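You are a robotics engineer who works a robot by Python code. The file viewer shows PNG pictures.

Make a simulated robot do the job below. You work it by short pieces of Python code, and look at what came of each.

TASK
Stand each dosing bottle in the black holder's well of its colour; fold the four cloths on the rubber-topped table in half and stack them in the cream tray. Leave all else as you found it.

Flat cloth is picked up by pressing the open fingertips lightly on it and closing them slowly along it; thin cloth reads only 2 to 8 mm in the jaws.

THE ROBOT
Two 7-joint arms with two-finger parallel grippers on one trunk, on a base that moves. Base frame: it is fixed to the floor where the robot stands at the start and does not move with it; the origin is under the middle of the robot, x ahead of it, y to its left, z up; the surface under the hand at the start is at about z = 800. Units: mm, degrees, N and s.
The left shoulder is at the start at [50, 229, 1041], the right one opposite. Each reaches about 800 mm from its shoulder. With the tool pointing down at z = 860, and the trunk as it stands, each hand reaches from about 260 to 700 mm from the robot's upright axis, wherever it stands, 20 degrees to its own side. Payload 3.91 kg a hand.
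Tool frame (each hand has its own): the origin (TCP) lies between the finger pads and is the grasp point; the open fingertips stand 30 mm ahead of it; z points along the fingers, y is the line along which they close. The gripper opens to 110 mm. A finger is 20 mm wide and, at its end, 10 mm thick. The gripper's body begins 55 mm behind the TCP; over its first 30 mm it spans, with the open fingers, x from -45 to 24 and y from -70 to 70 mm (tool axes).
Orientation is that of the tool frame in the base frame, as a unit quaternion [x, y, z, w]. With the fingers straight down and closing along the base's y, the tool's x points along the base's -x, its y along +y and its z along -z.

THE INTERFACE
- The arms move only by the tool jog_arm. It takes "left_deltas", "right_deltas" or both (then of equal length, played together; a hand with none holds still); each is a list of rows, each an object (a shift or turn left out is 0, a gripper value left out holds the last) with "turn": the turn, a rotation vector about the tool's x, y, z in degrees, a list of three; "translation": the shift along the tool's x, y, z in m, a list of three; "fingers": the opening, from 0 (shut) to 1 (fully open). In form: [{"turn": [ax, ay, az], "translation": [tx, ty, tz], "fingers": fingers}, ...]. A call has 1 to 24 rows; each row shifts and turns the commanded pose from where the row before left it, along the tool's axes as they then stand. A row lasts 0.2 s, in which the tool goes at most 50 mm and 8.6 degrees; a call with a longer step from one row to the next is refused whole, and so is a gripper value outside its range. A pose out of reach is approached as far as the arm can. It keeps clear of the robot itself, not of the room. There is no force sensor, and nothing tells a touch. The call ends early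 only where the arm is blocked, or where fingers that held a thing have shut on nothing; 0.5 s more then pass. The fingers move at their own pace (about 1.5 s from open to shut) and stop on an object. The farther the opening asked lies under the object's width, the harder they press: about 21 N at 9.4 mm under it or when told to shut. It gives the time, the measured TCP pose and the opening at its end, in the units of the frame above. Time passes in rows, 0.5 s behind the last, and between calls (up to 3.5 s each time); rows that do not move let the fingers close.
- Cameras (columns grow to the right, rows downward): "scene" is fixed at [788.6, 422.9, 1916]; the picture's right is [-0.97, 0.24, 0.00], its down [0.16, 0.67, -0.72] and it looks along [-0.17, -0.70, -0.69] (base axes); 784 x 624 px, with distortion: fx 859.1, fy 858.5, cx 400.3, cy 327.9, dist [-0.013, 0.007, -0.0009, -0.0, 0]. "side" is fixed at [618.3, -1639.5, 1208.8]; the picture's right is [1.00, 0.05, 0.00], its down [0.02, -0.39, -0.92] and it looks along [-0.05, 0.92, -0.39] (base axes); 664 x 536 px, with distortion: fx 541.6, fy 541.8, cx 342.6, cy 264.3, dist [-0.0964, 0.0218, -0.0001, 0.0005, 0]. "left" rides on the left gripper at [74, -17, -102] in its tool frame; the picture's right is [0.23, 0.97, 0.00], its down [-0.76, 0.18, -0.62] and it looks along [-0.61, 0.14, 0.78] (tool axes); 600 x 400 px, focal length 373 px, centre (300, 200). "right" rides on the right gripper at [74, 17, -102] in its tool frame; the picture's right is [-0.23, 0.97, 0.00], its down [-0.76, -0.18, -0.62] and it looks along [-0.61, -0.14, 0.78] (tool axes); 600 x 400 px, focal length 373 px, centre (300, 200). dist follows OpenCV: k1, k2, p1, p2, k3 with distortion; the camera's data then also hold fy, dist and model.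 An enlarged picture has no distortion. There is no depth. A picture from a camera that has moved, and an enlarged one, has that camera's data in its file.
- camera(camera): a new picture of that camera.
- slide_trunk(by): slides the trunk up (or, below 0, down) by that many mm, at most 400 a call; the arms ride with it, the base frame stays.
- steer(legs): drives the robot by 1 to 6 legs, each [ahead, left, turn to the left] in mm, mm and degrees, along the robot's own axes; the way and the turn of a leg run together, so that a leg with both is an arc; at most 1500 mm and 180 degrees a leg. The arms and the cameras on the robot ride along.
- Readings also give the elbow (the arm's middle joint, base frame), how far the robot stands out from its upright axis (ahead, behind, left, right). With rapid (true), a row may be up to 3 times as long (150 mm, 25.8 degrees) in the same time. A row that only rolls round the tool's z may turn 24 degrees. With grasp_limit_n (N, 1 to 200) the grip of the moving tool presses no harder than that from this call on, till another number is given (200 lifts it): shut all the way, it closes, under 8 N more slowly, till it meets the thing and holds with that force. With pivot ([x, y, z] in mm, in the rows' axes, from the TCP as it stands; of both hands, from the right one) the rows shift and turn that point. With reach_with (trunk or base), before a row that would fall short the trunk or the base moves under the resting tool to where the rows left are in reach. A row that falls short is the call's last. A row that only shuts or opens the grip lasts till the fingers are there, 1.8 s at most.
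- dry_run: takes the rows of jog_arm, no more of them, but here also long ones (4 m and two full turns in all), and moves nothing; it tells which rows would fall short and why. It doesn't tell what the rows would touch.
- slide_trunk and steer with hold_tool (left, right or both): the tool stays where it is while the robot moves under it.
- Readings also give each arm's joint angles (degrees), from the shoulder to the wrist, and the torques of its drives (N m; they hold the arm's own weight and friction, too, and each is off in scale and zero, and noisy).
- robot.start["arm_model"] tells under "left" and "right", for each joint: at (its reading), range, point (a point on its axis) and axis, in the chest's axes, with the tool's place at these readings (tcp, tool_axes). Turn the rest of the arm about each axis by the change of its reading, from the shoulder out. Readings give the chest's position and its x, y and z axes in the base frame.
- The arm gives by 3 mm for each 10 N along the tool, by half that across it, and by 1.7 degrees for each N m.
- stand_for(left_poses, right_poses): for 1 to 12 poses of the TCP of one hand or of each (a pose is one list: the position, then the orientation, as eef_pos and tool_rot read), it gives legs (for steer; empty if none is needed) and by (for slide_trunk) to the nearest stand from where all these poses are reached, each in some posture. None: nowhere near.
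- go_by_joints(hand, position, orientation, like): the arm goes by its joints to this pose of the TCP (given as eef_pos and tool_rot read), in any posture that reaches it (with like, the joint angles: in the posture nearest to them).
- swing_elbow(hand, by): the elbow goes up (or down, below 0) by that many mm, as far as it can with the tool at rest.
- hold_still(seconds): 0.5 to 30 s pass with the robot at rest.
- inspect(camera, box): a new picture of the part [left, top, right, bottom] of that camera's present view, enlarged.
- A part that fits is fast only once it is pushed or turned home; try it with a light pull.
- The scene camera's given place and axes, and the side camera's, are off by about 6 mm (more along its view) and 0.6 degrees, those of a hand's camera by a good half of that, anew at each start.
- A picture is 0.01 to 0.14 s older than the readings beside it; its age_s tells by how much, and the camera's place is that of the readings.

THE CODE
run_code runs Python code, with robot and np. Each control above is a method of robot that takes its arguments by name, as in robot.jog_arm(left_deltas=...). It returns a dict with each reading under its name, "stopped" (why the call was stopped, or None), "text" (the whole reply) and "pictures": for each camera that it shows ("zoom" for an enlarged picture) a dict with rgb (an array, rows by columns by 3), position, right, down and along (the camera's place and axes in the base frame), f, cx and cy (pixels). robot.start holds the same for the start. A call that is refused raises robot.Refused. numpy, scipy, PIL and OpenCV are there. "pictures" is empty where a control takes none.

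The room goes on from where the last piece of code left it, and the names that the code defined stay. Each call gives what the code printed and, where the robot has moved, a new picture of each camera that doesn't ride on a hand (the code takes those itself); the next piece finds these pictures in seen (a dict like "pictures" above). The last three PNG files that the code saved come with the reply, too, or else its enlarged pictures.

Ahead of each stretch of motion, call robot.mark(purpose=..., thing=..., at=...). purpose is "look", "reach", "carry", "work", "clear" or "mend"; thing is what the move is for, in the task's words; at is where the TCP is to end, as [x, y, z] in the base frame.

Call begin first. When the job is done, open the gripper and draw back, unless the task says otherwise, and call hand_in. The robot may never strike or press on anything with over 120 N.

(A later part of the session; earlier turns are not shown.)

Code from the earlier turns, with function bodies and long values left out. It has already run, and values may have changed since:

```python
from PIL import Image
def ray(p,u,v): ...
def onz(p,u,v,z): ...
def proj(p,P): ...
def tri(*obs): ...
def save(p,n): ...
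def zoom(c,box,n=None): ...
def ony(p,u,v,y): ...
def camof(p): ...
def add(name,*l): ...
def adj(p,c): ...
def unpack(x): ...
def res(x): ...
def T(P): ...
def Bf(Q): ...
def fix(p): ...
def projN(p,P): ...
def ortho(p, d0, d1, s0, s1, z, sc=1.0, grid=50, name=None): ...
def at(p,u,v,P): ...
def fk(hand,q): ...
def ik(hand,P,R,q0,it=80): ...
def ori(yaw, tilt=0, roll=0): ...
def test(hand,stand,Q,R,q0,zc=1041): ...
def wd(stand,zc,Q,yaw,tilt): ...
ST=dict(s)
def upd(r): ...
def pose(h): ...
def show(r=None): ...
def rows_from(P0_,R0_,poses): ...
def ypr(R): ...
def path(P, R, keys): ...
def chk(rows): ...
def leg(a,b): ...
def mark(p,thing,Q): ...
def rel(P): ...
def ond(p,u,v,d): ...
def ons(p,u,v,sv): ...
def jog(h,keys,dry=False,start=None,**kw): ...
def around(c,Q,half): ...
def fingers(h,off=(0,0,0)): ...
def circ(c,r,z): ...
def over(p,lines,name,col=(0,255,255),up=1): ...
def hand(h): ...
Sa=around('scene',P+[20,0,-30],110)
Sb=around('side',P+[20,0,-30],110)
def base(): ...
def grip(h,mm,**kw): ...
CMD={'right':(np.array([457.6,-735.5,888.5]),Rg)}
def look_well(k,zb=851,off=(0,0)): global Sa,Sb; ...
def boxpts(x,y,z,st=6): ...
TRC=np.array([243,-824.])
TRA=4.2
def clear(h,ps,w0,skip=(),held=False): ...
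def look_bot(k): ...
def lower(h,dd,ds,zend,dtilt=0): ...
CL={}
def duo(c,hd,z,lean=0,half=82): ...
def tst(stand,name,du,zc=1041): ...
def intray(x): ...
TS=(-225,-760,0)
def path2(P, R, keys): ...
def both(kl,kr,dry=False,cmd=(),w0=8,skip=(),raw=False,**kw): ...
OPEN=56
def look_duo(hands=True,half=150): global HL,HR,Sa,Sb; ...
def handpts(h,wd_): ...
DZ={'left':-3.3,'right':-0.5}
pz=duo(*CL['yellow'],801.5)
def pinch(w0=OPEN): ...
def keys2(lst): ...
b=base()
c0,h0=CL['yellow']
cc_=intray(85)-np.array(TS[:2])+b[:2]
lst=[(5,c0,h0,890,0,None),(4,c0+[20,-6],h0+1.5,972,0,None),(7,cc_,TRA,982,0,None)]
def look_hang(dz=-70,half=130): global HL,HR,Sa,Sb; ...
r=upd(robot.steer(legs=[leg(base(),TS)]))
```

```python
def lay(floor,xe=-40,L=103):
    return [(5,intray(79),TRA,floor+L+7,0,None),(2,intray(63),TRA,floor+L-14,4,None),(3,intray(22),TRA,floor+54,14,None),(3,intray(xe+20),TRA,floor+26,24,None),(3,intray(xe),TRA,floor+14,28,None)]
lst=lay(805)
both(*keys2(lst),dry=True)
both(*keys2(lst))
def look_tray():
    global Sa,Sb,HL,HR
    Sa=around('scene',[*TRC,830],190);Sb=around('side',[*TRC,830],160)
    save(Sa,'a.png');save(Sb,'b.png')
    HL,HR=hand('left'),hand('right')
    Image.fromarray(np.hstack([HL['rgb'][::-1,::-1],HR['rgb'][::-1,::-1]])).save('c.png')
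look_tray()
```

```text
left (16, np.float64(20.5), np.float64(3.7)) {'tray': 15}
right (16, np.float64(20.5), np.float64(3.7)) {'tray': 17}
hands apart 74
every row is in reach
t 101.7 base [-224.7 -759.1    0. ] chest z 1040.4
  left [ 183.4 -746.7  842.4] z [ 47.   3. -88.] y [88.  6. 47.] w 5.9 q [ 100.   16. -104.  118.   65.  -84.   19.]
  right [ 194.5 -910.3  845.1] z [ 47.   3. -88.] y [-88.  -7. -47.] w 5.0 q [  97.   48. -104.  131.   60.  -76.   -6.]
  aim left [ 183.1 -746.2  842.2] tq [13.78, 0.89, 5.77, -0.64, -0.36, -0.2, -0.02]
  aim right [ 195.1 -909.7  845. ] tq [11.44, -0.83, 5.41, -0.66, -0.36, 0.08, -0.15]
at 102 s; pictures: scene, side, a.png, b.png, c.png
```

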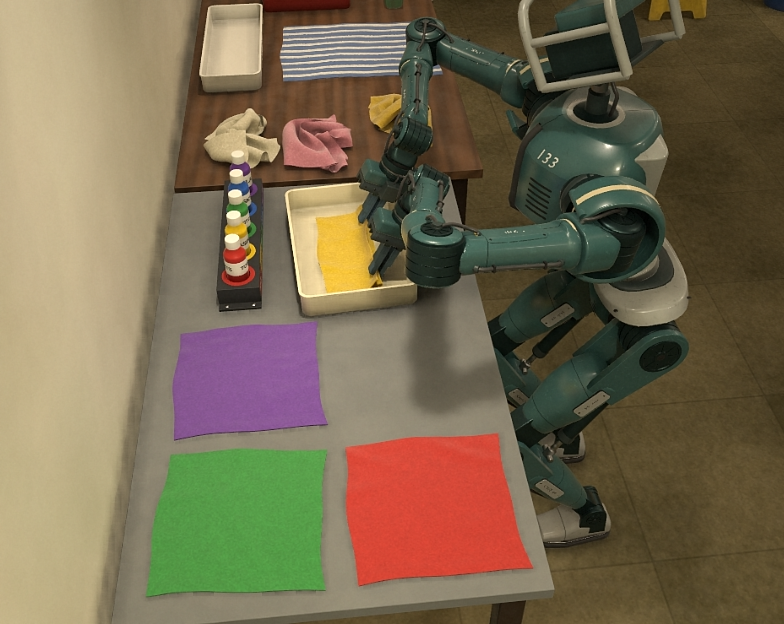

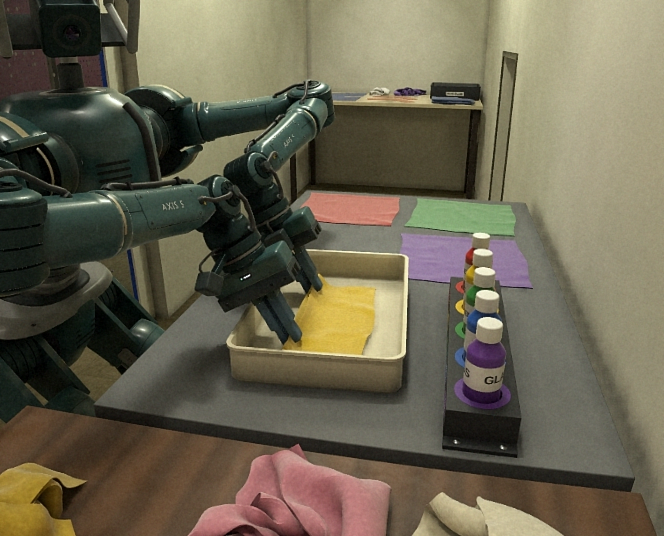

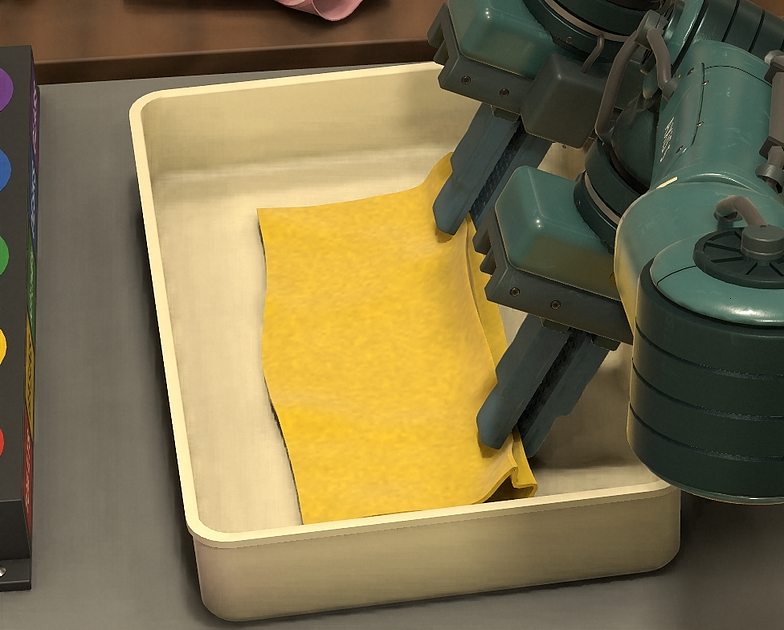

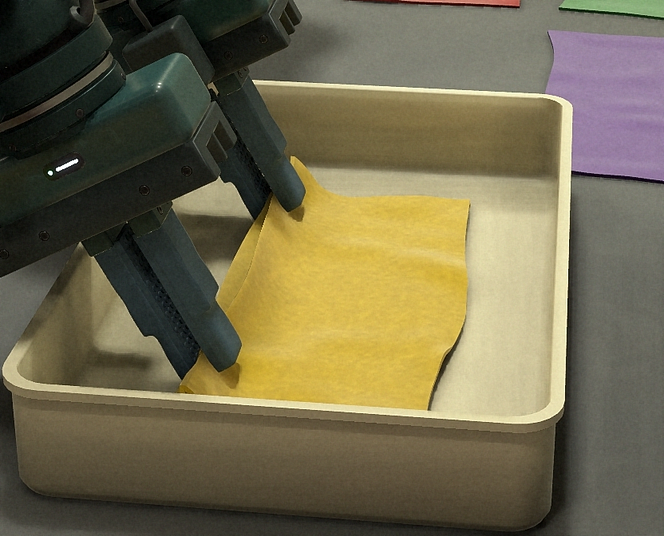

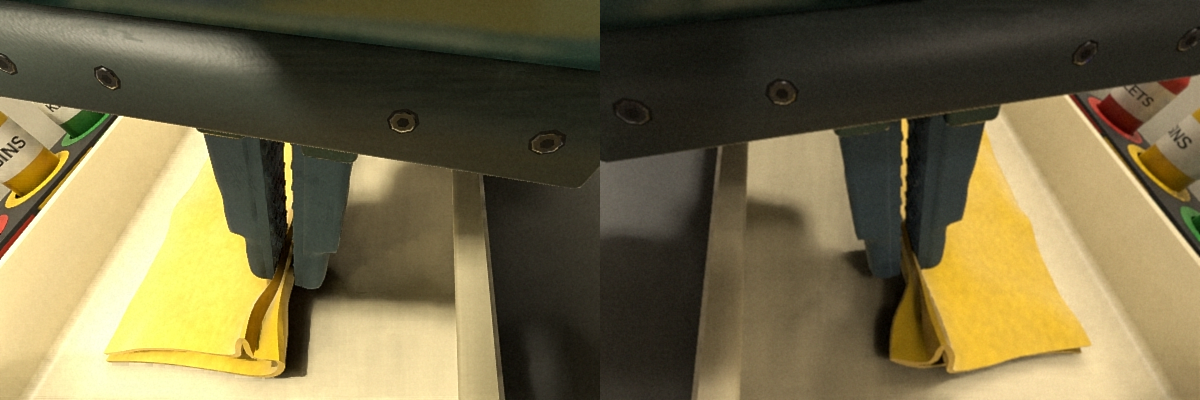

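```python
def away(floor,xe,end,g_end):
    u=np.array([-np.sin(np.radians(28)),np.cos(np.radians(28))])
    return [(2,intray(xe-1),TRA,floor+16,28,22),(3,intray(xe+40*u[0]),TRA,floor+14+40*u[1],26,22),(4,intray(xe-5),TRA,925,14,g_end),(6,*end,0,g_end)]
OPEN=38
PS=(-140,-530,0);b=base()
end=(CL['purple'][0]-np.array(PS[:2])+b[:2]-[25,15],CL['purple'][1],955)
lst=away(805,-40,end,OPEN)
both(*keys2(lst),dry=True,cmd=['left','right'])
mark('clear','yellow cloth',keys2(lst)[1][-1][1])
both(*keys2(lst),cmd=['left','right'])
look_tray()
```

```text
left (15, np.float64(38.7), np.float64(3.6)) {'tray': 10}
right (15, np.float64(37.1), np.float64(3.6)) {'tray': 12}
hands apart 74
every row is in reach
t 105.5 base [-224.8 -759.1    0. ] chest z 1041.4
  left [ 327.9 -670.3  981.9] z [   0.    0. -100.] y [100.   3.   0.] w 38.1 q [ 103.   16.  -88.   64.   99. -101.  -40.]
  right [ 333.  -834.3  984.2] z [  -0.   -0. -100.] y [-100.   -3.    0.] w 38.1 q [106.  13. -93.  60. 103. -99. -44.]
  aim left [ 328.5 -669.8  981.7] tq [16.3, -0.1, 5.42, -1.35, 0.1, -0.03, 0.01]
  aim right [ 332.9 -833.7  984.5] tq [16.9, 0.6, 5.16, -1.27, 0.07, 0.22, -0.01]
at 105 s; pictures: scene, side, a.png, b.png, c.png
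```

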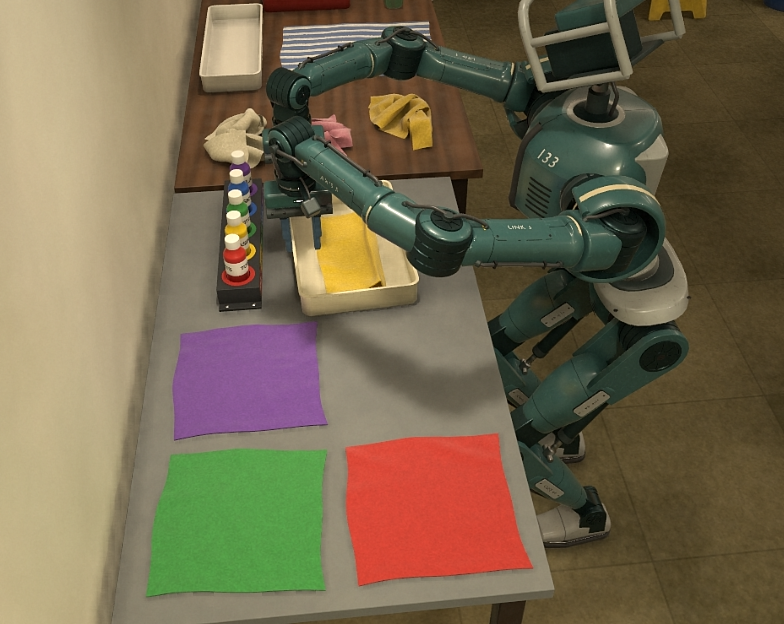

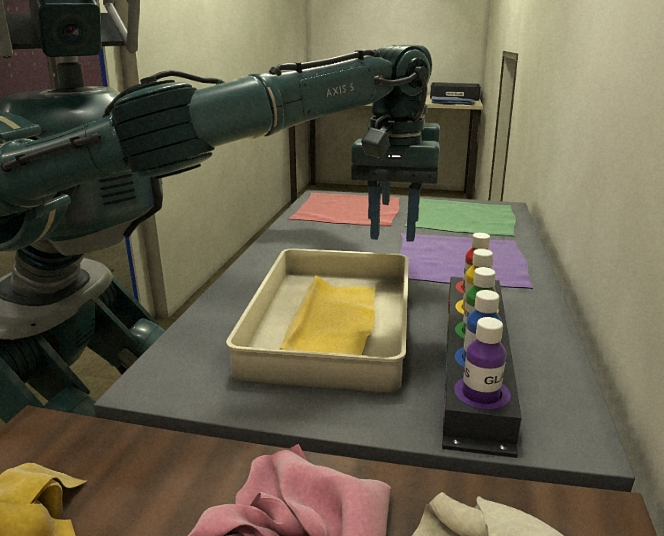

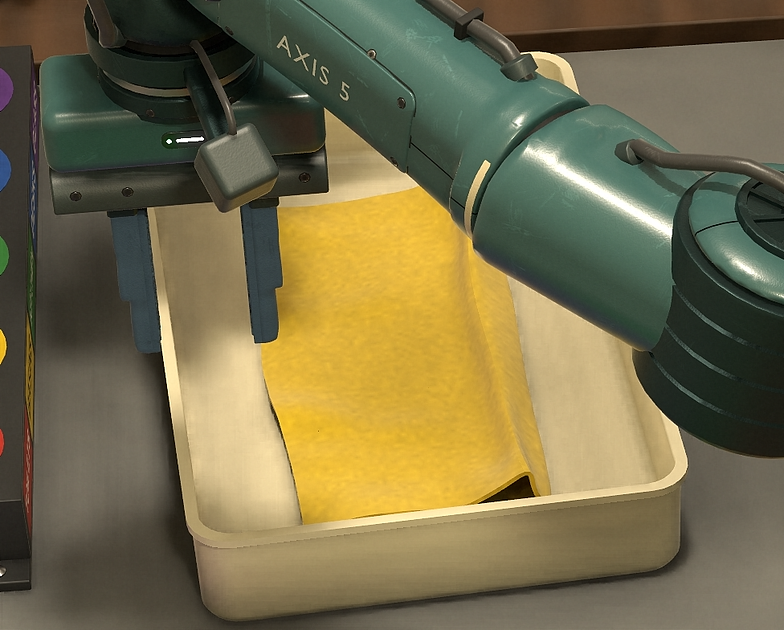

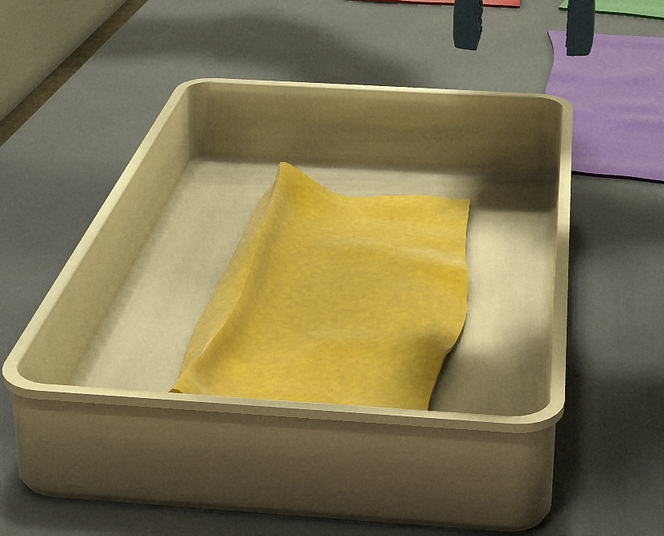

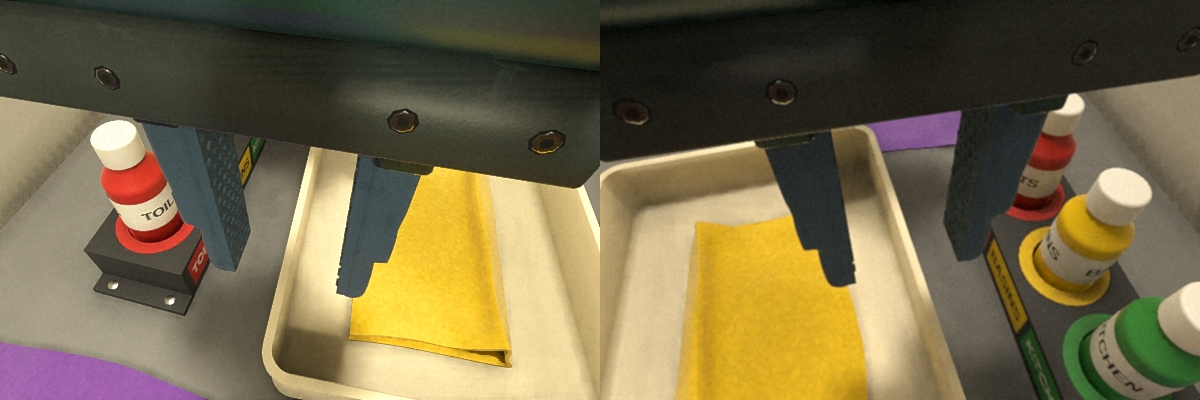

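```python
z1=zoom('left',[60,10,290,130]);Image.fromarray(z1['rgb'][::-1,::-1]).save('a.png')
z2=around('scene',[195,-705,815],50);save(z2,'b.png')
print(T(tri((Sa,527,473),(Sb,283,162))[0]),T(tri((Sa,258,208),(Sb,430,412))[0]))
ortho(Sa,120,370,-1000,-650,809,2.5,20,'c.png')
```

```text
[ 188.8 -704.5  829.1] [ 306.9 -928.4  821.3]
at 105 s; pictures: a.png, b.png, c.png
```

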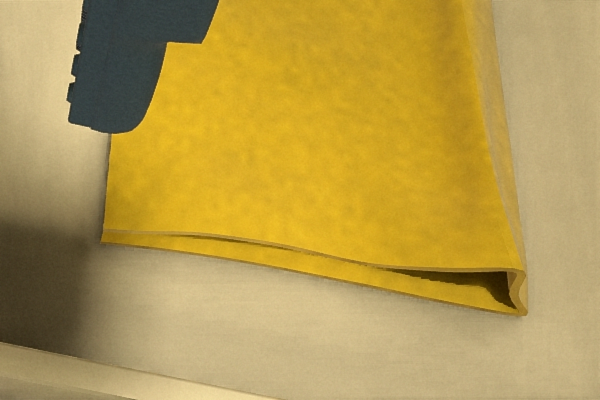

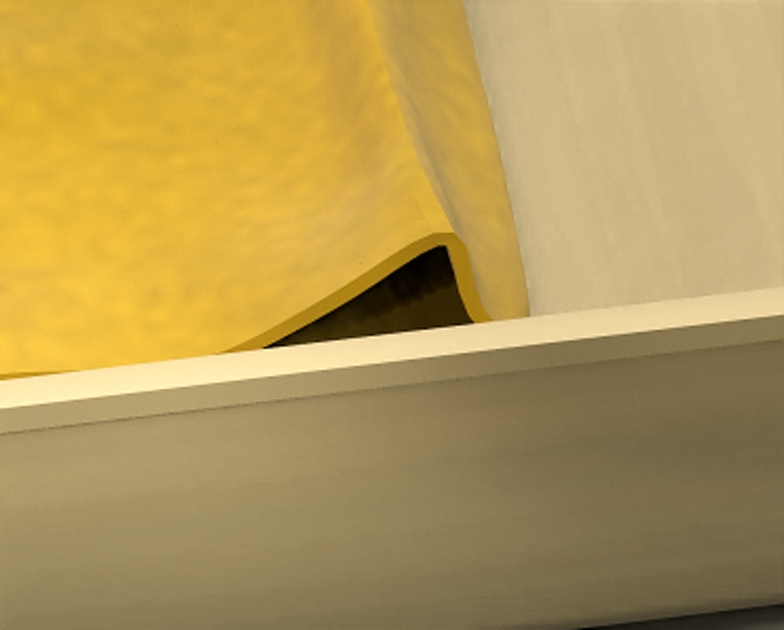

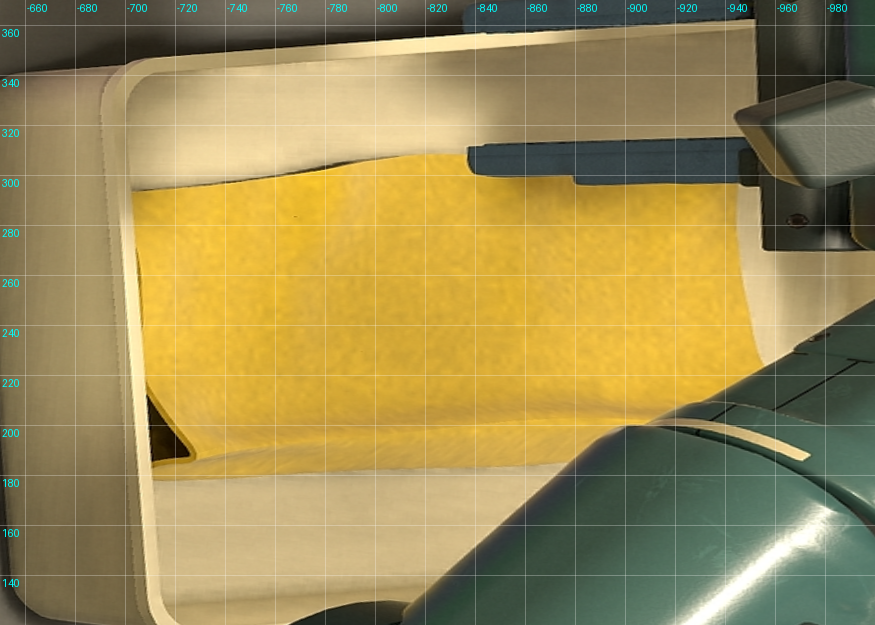

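```python
for st in[(-225,-760,0),(-200,-770,0)]:
    tst(st,'start',duo(intray(-79),TRA,985));tst(st,'end',duo(intray(40),TRA,826,-24));tst(st,'off',duo(intray(55),TRA,865,-20))
```

```text
start left e=0.0 margin=24 q=[120.  18. -95.  98. 119. -91.  -6.] tcp=[383.  12. -26.] wrist=[383.  12. 164.] elbow=[311. 304. 151.]
start right e=0.0 margin=21 q=[ 124.   41. -100.  108.  118.  -94.  -28.] tcp=[ 395. -152.  -26.] wrist=[ 395. -152.  164.] elbow=[ 257. -417.  135.]
end left e=0.0 margin=14 q=[  92.    2.  -99.   46.  116. -101.  -41.] tcp=[ 514.   22. -188.] wrist=[591.  27. -14.] elbow=[360. 218.   9.]
end right e=0.0 margin=13 q=[  96.   16. -106.   54.  116. -102.  -57.] tcp=[ 526. -142. -188.] wrist=[ 603. -136.  -14.] elbow=[ 352. -297.   25.]
off left e=0.0 margin=13 q=[  97.    1. -100.   45.  117. -102.  -42.] tcp=[ 527.   23. -148.] wrist=[592.  27.  31.] elbow=[358. 217.  35.]
off right e=0.0 margin=13 q=[ 100.   16. -106.   54.  116. -102.  -58.] tcp=[ 539. -141. -148.] wrist=[ 604. -136.   31.] elbow=[ 350. -295.   49.]
start left e=0.0 margin=25 q=[121.  20. -93. 104. 120. -90.  -3.] tcp=[358.  22. -26.] wrist=[358.  22. 164.] elbow=[305. 318. 153.]
start right e=0.0 margin=22 q=[125.  41. -99. 113. 119. -93. -24.] tcp=[ 370. -142.  -26.] wrist=[ 370. -142.  164.] elbow=[ 255. -418.  137.]
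end left e=0.0 margin=17 q=[  93.    8. -100.   59.  117.  -98.  -35.] tcp=[ 489.   32. -188.] wrist=[566.  37. -14.] elbow=[359. 253.  15.]
end right e=0.0 margin=15 q=[  97.   19. -106.   64.  117. -100.  -51.] tcp=[ 501. -132. -188.] wrist=[ 578. -126.  -14.] elbow=[ 347. -314.   30.]
off left e=0.0 margin=16 q=[  99.    8. -100.   58.  118.  -99.  -36.] tcp=[ 502.   33. -148.] wrist=[567.  37.  31.] elbow=[357. 252.  42.]
off right e=0.0 margin=15 q=[ 102.   19. -106.   64.  117. -100.  -52.] tcp=[ 514. -131. -148.] wrist=[ 579. -126.   31.] elbow=[ 344. -313.   54.]
at 105 s; pictures: none, as the robot has not moved
```

```python
OPEN=56
pz=duo(*CL['purple'],802)
mark('reach','purple cloth',pz['right'][0])
r=upd(robot.steer(legs=[leg(base(),PS)]));show(r)
c0,h0=CL['purple']
lst=[(5,c0,h0,835,0,OPEN),(2,c0,h0,816,0,OPEN)]
both(*keys2(lst),dry=True)
both(*keys2(lst))
look_duo()
```

```text
t 108.2 base [-139.3 -528.4   -0.1] chest z 1041.2
  left [ 413.1 -440.7  981.9] z [   0.    0. -100.] y [100.   3.   0.] w 38.1 q [ 103.   16.  -88.   64.   99. -101.  -39.]
  right [ 418.2 -604.4  984.2] z [   0.   -0. -100.] y [-100.   -3.   -0.] w 38.1 q [106.  13. -93.  61. 103. -99. -44.]
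left (7, np.float64(33.6), np.float64(0.0)) {}
right (7, np.float64(33.4), np.float64(0.1)) {'red': 34, 'tray': 59}
hands apart 73
every row is in reach
t 110.1 base [-139.4 -528.    -0.1] chest z 1042.1
  left [ 438.4 -425.3  842.2] z [   0.   -0. -100.] y [100.   3.   0.] w 56.0 q [ 90.  17. -92.  62.  91. -88. -43.]
  right [ 442.9 -589.2  845.8] z [   0.   -0. -100.] y [-100.   -3.   -0.] w 56.0 q [ 93.   9. -97.  56.  96. -86. -46.]
  aim left [ 438.2 -425.7  842.7] tq [17.45, 0.18, 5.13, 0.38, -0.03, 0.07, 0.03]
  aim right [ 442.6 -589.6  845.5] tq [17.39, 0.18, 4.73, -1.06, 0.04, 0.15, -0.09]
at 110 s; pictures: scene, side, a.png, b.png, c.png
```

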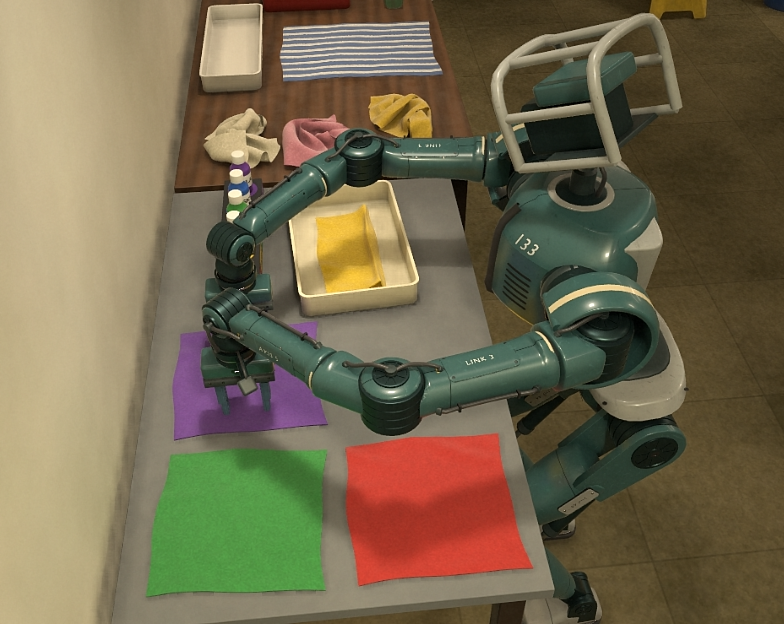

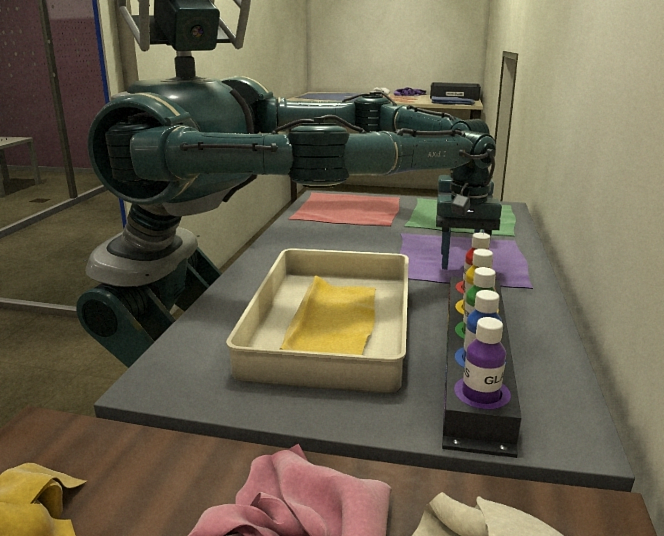

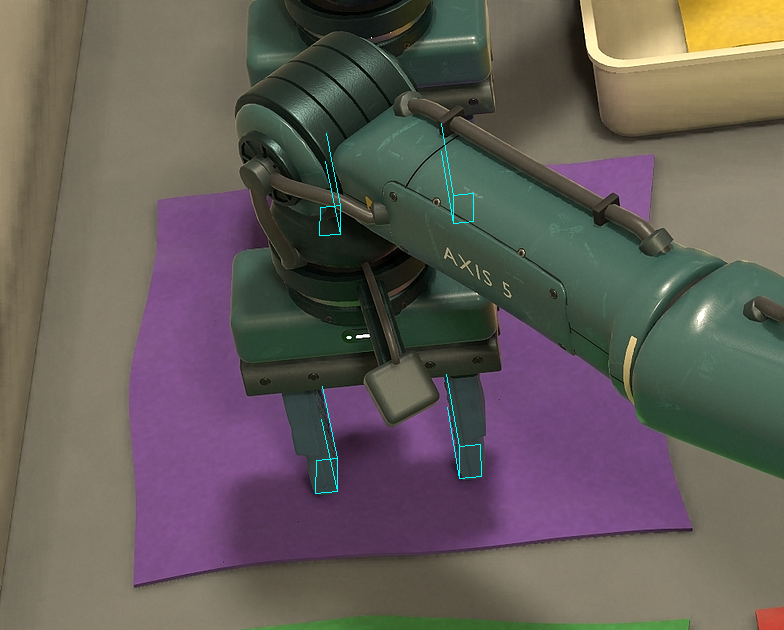

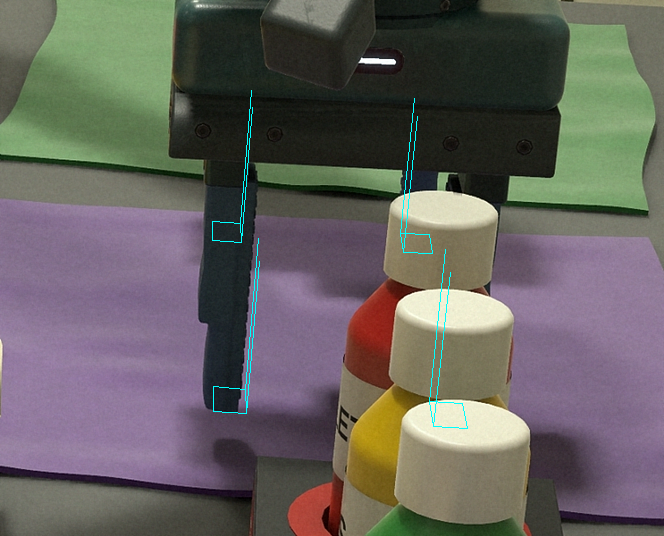

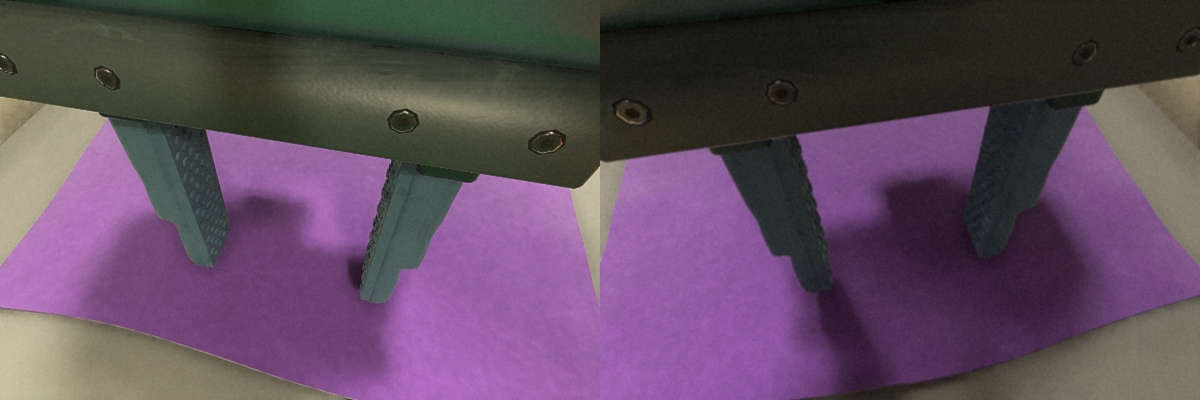

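```python
def press(k,dd={'left':0,'right':0},z=801.5):
    pz=duo(*CL[k],z)
    both(*[[(4,pz[h][0]+[dd[h],0,DZ[h]],pz[h][1],None)] for h in('left','right')])
    dev=[pose(h)[0][2]-CMD[h][0][2] for h in('left','right')];print('give',np.round(dev,1));return dev
def pinch(w0=OPEN):
    ws=list(np.arange(w0-3.6,11,-3.6))+[7,3]
    rows=[{'fingers':float(a/110),'translation':[0,0,0.0001*(-1)**i]} for i,a in enumerate(ws)]+[{'fingers':0}]
    r=upd(robot.jog_arm(left_deltas=rows,right_deltas=rows));show(r)
dev=press('purple',{'left':-0.3,'right':2})
assert min(dev)>1.5 and max(dev)<7
mark('work','purple cloth',pz['right'][0])
pinch()
look_duo()
```

```text
t 111.1 base [-140.4 -527.9   -0.1] chest z 1042.2
  left [ 437.4 -425.2  831.5] z [   0.   -0. -100.] y [100.   3.   0.] w 56.0 q [ 89.  17. -92.  63.  90. -87. -43.]
  right [ 444.  -589.4  833.9] z [  -0.    1. -100.] y [-100.   -3.    0.] w 56.0 q [ 91.   9. -97.  55.  95. -85. -47.]
  aim left [ 437.9 -425.7  828.2] tq [14.37, -0.61, 4.3, -0.42, -0.09, 0.12, 0.01]
  aim right [ 444.6 -589.6  831. ] tq [14.82, -0.36, 4.14, -1.19, -0.19, 0.38, -0.07]
give [3.3 2.9]
t 116.8 base [-140.5 -527.9   -0.1] chest z 1042.0
  left [ 437.3 -426.3  831.7] z [  -0.    0. -100.] y [100.   3.  -0.] w 5.0 q [ 89.  17. -92.  62.  90. -87. -43.]
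  right [ 444.2 -589.   834. ] z [   0.    1. -100.] y [-100.   -3.   -0.] w 5.0 q [ 91.   9. -97.  55.  95. -85. -47.]
at 117 s; pictures: scene, side, a.png, b.png, c.png
```

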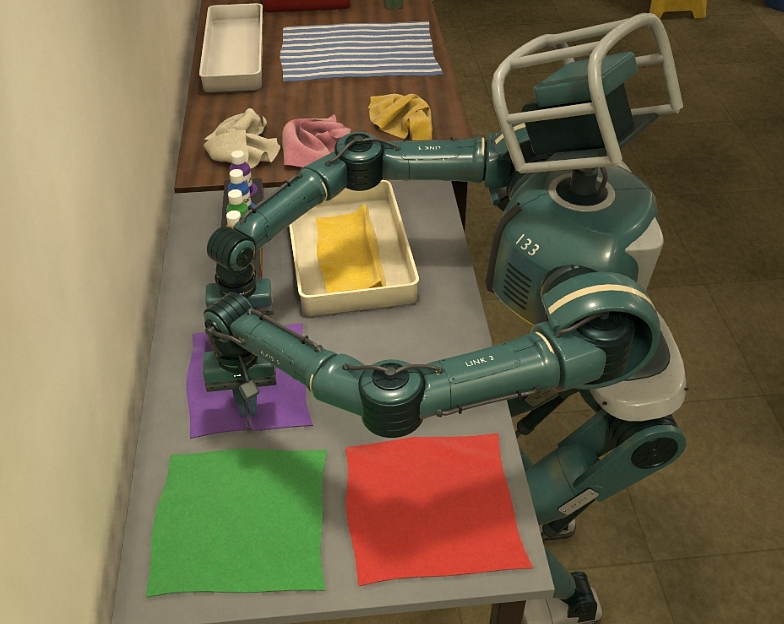

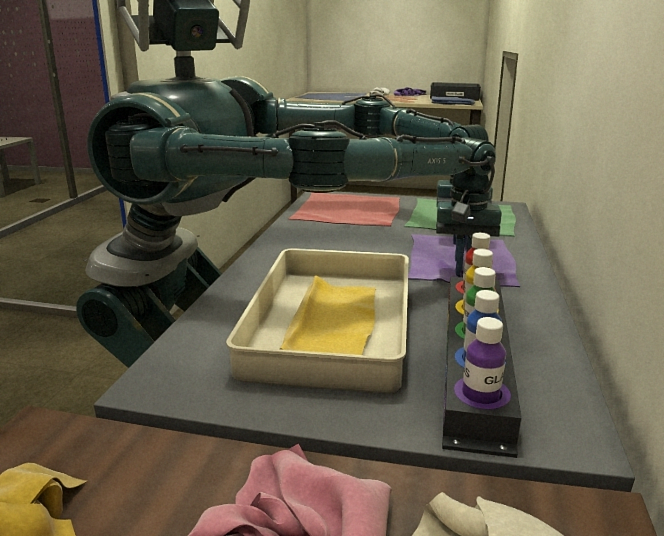

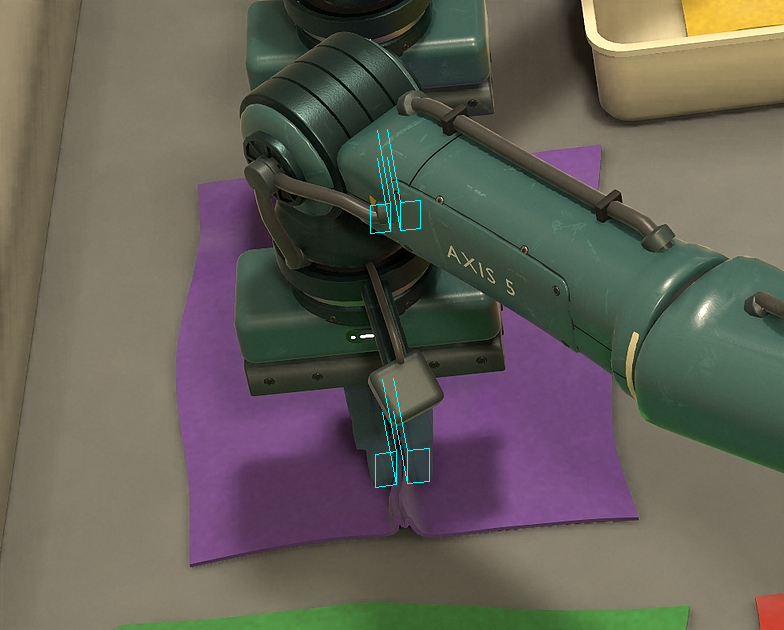

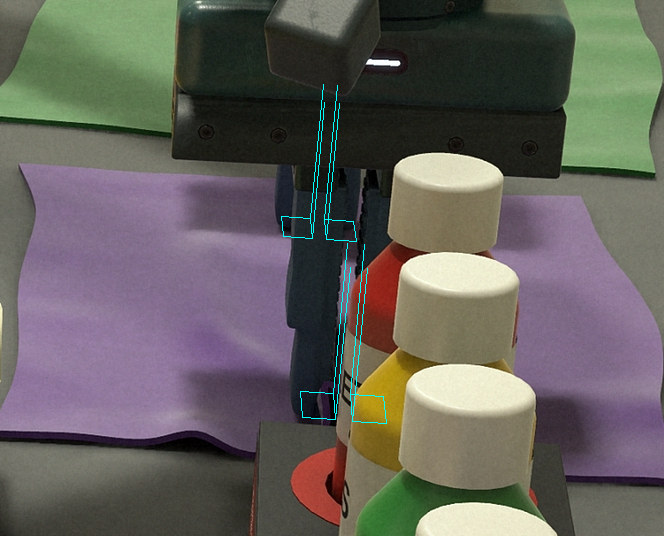

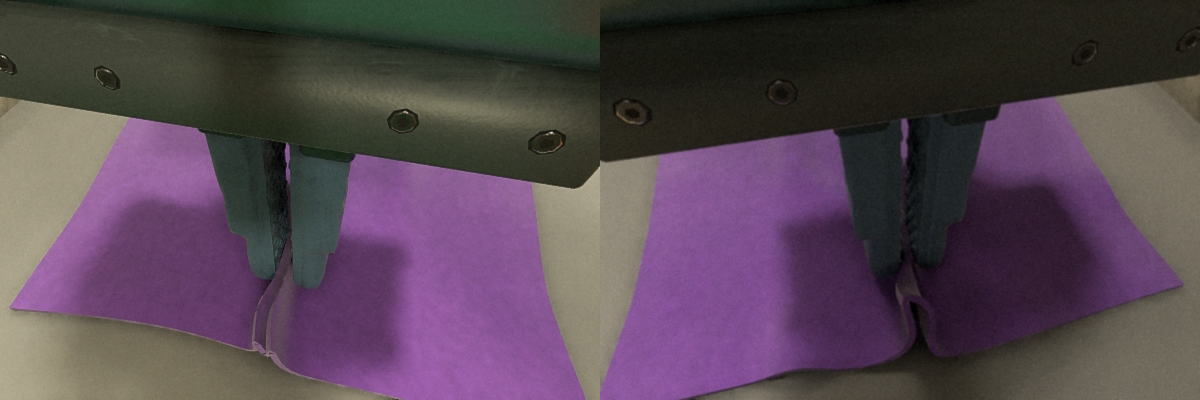

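```python
TS2=(-200,-770,0)
b=np.array([-139.4,-528,0]);c0,h0=CL['purple']
cc_=intray(-79)-np.array(TS2[:2])+b[:2]
lst=[(5,c0,h0,890,0,None),(4,c0+[-28,-5],h0+.5,968,0,None),(8,cc_,TRA,982,0,None)]
both(*keys2(lst),dry=True,cmd=['left','right'])
mark('work','purple cloth',keys2(lst)[1][-1][1])
both(*keys2(lst),cmd=['left','right'])
assert min(ST['left_width'],ST['right_width'])>2
look_hang()
```

```text
left (17, np.float64(35.9), np.float64(0.4)) {}
right (17, np.float64(34.9), np.float64(0.4)) {'red': 32, 'tray': 57}
hands apart 74
every row is in reach
t 120.6 base [-139.3 -528.    -0.1] chest z 1041.1
  left [ 218.  -506.3 1009.4] z [  -0.    1. -100.] y [100.   7.  -0.] w 5.0 q [ 109.   20.  -81.  105.  112. -100.    3.]
  right [ 230.2 -671.2 1011.4] z [   0.    0. -100.] y [-100.   -8.   -0.] w 5.0 q [ 113.   42.  -85.  114.  114. -101.  -20.]
  aim left [ 218.8 -506.  1008.7] tq [12.69, 1.09, 5.91, -2.13, 0.12, -0.12, 0.07]
  aim right [ 230.8 -669.6 1011.5] tq [11.69, -1.48, 5.01, -2.79, 0.09, -0.07, -0.18]
at 121 s; pictures: scene, side, a.png, b.png, c.png
```

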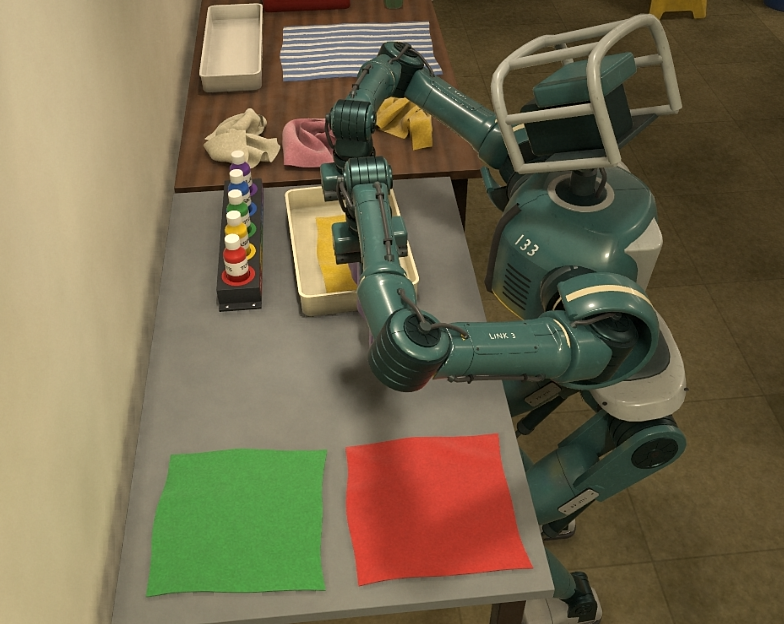

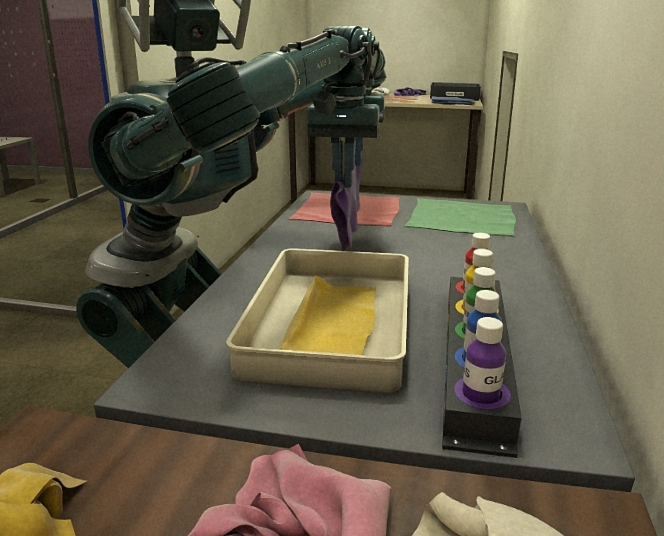

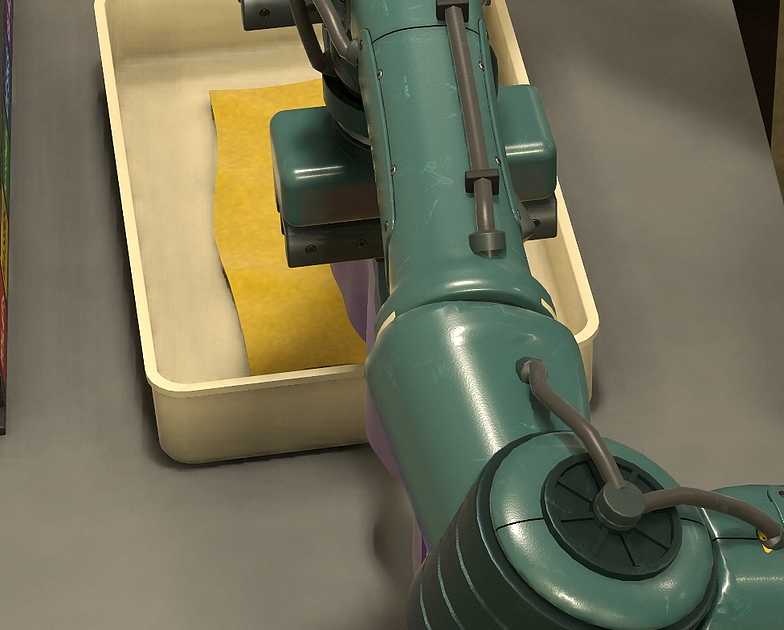

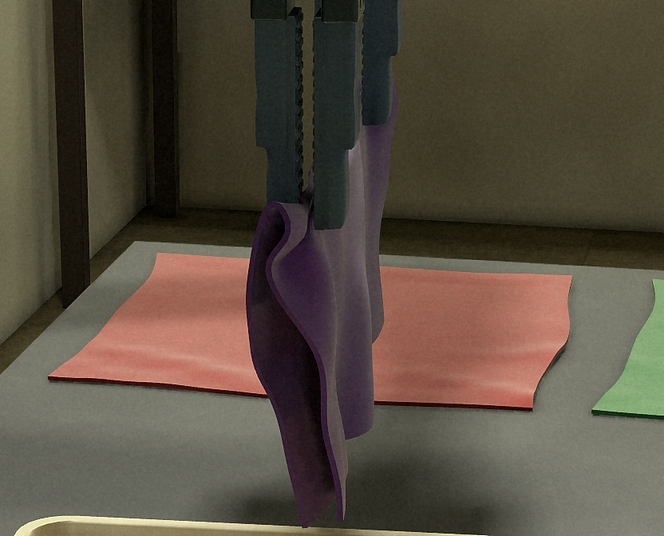

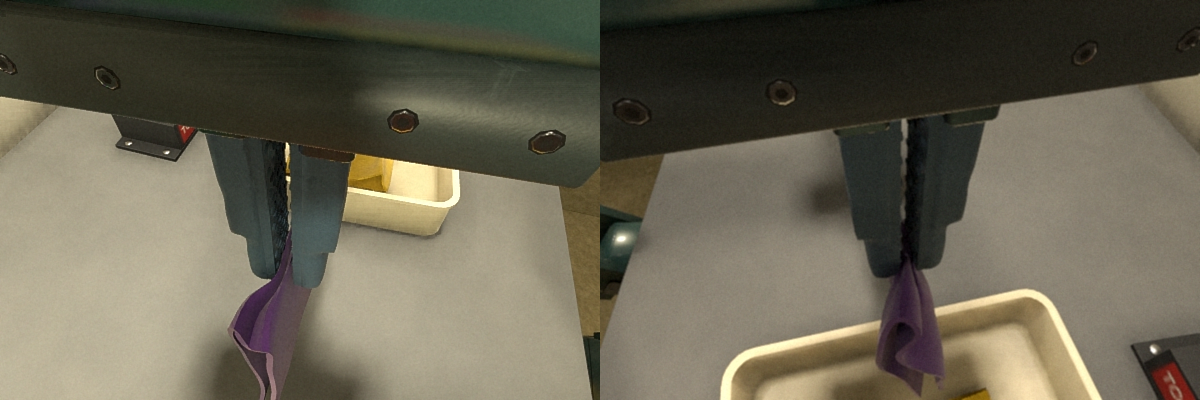

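```python
def lay(floor,top,sg=1,xe=40,L=103,ln=28):
    # sg=1: fold toward the robot; sg=-1: fold away from it
    return [(5,intray(sg*79),TRA,floor+L+7,0,None),(2,intray(sg*63),TRA,floor+L-12,sg*4,None),(3,intray(sg*22),TRA,(floor+top)/2+56,sg*ln/2,None),(3,intray(-sg*(xe-20)),TRA,top+27,sg*(ln-4),None),(3,intray(-sg*xe),TRA,top+14,sg*ln,None)]
lst=lay(805,810,-1,42,ln=24)
mark('carry','purple cloth',keys2(lst)[1][-1][1])
r=upd(robot.steer(legs=[leg(base(),TS2)]));show(r)
both(*keys2(lst),dry=True)
look_hang()
```

```text
t 123.6 base [-200.5 -769.6   -0.1] chest z 1041.3
  left [ 157.6 -748.2 1009.1] z [   0.    1. -100.] y [100.   7.   0.] w 5.0 q [ 109.   20.  -81.  105.  112. -100.    2.]
  right [ 169.5 -912.7 1011.4] z [   0.    0. -100.] y [-100.   -8.   -0.] w 5.0 q [ 113.   42.  -85.  114.  114. -101.  -20.]
left (16, np.float64(20.0), np.float64(2.9)) {'red': 50, 'tray': 23, 'holder': 57}
right (16, np.float64(20.0), np.float64(2.9)) {'green': 41, 'blue': 44, 'tray': 26, 'holder': 49}
hands apart 74
every row is in reach
at 124 s; pictures: scene, side, a.png, b.png, c.png
```

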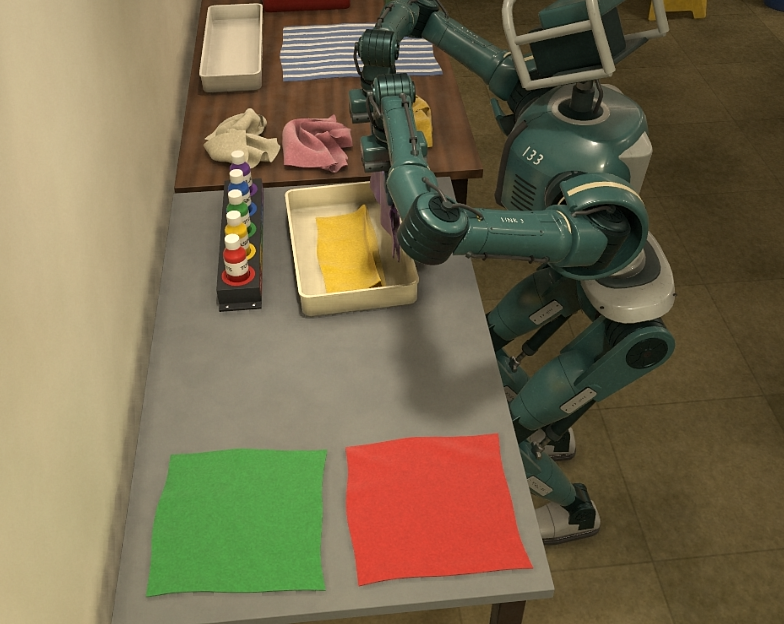

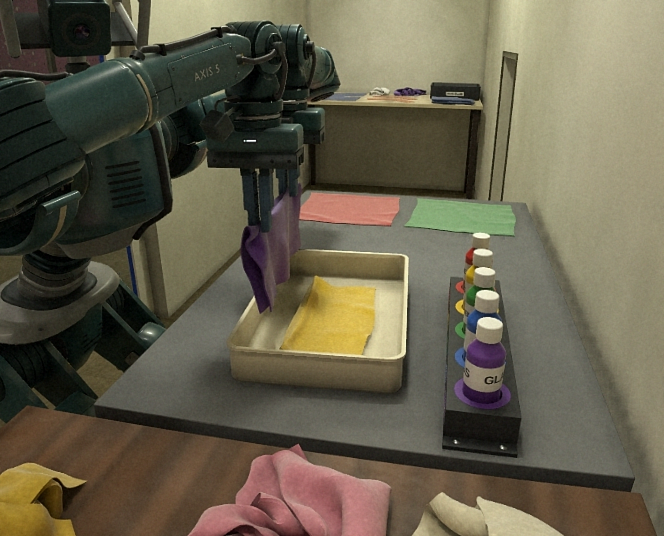

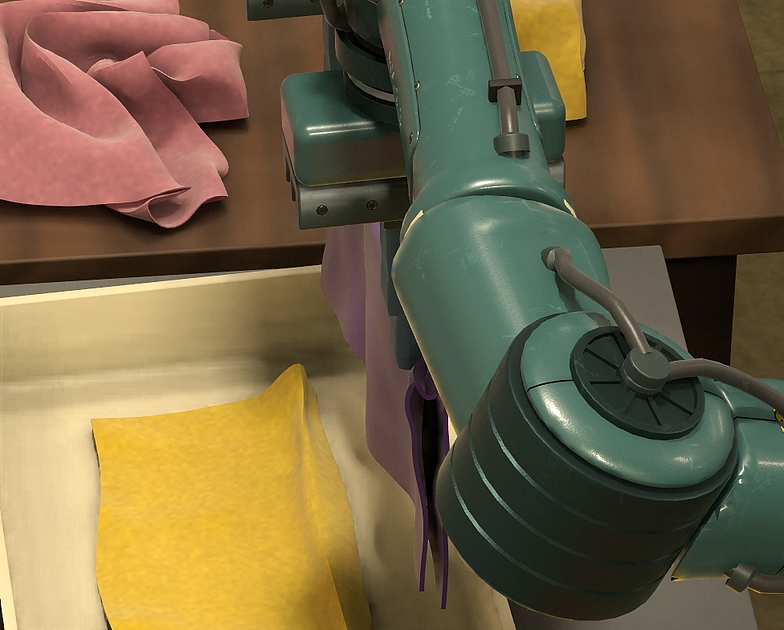

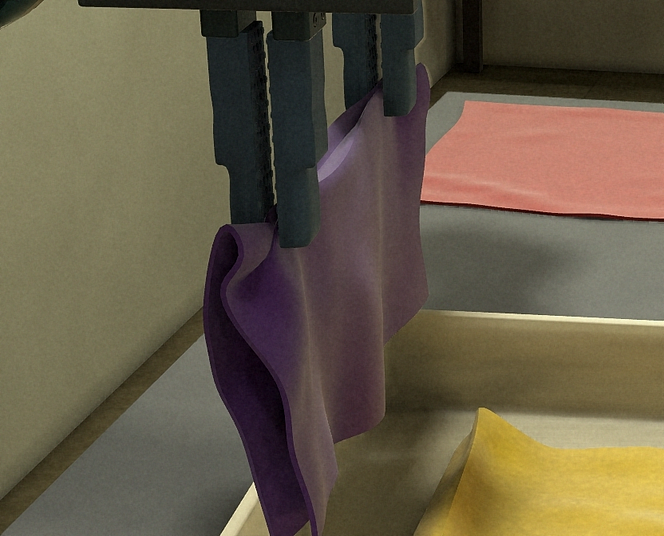

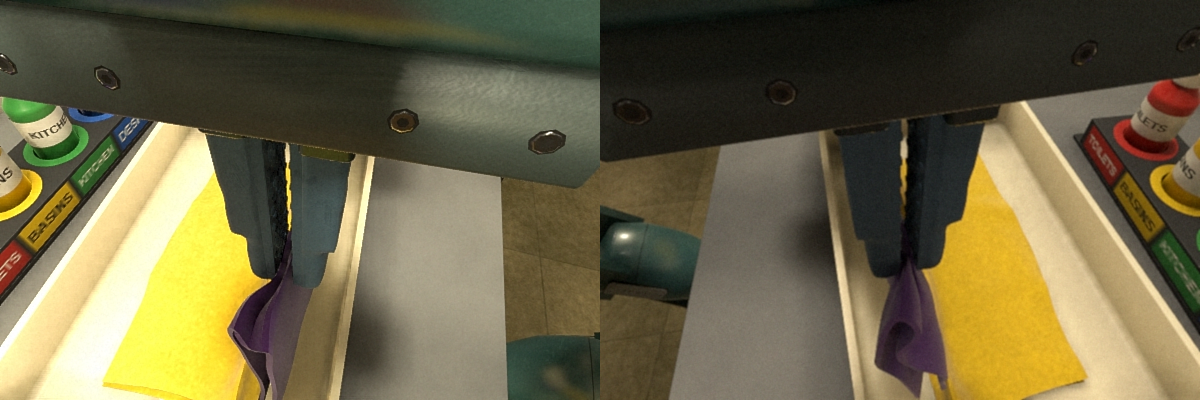

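```python
lst[0]=(5,intray(-81),TRA,913,0,None);lst[1]=(2,intray(-67),TRA,896,-4,None)
both(*keys2(lst))
look_tray()
```

```text
t 127.2 base [-200.6 -770.    -0.1] chest z 1041.7
  left [ 290.5 -739.2  847.9] z [-41.  -3. -91.] y [ 91.   7. -41.] w 5.0 q [  88.    8.  -91.   58.  108. -102.  -34.]
  right [ 303.2 -902.3  851.1] z [-40.  -3. -91.] y [-91.  -7.  41.] w 5.0 q [  91.   20.  -96.   63.  109. -104.  -50.]
  aim left [ 291.1 -738.3  848.1] tq [16.64, 0.28, 5.05, 0.81, 0.32, -0.19, 0.04]
  aim right [ 303.1 -901.8  850.9] tq [17.37, 0.13, 4.83, -0.62, 0.25, -0.22, -0.05]
at 127 s; pictures: scene, side, a.png, b.png, c.png
```

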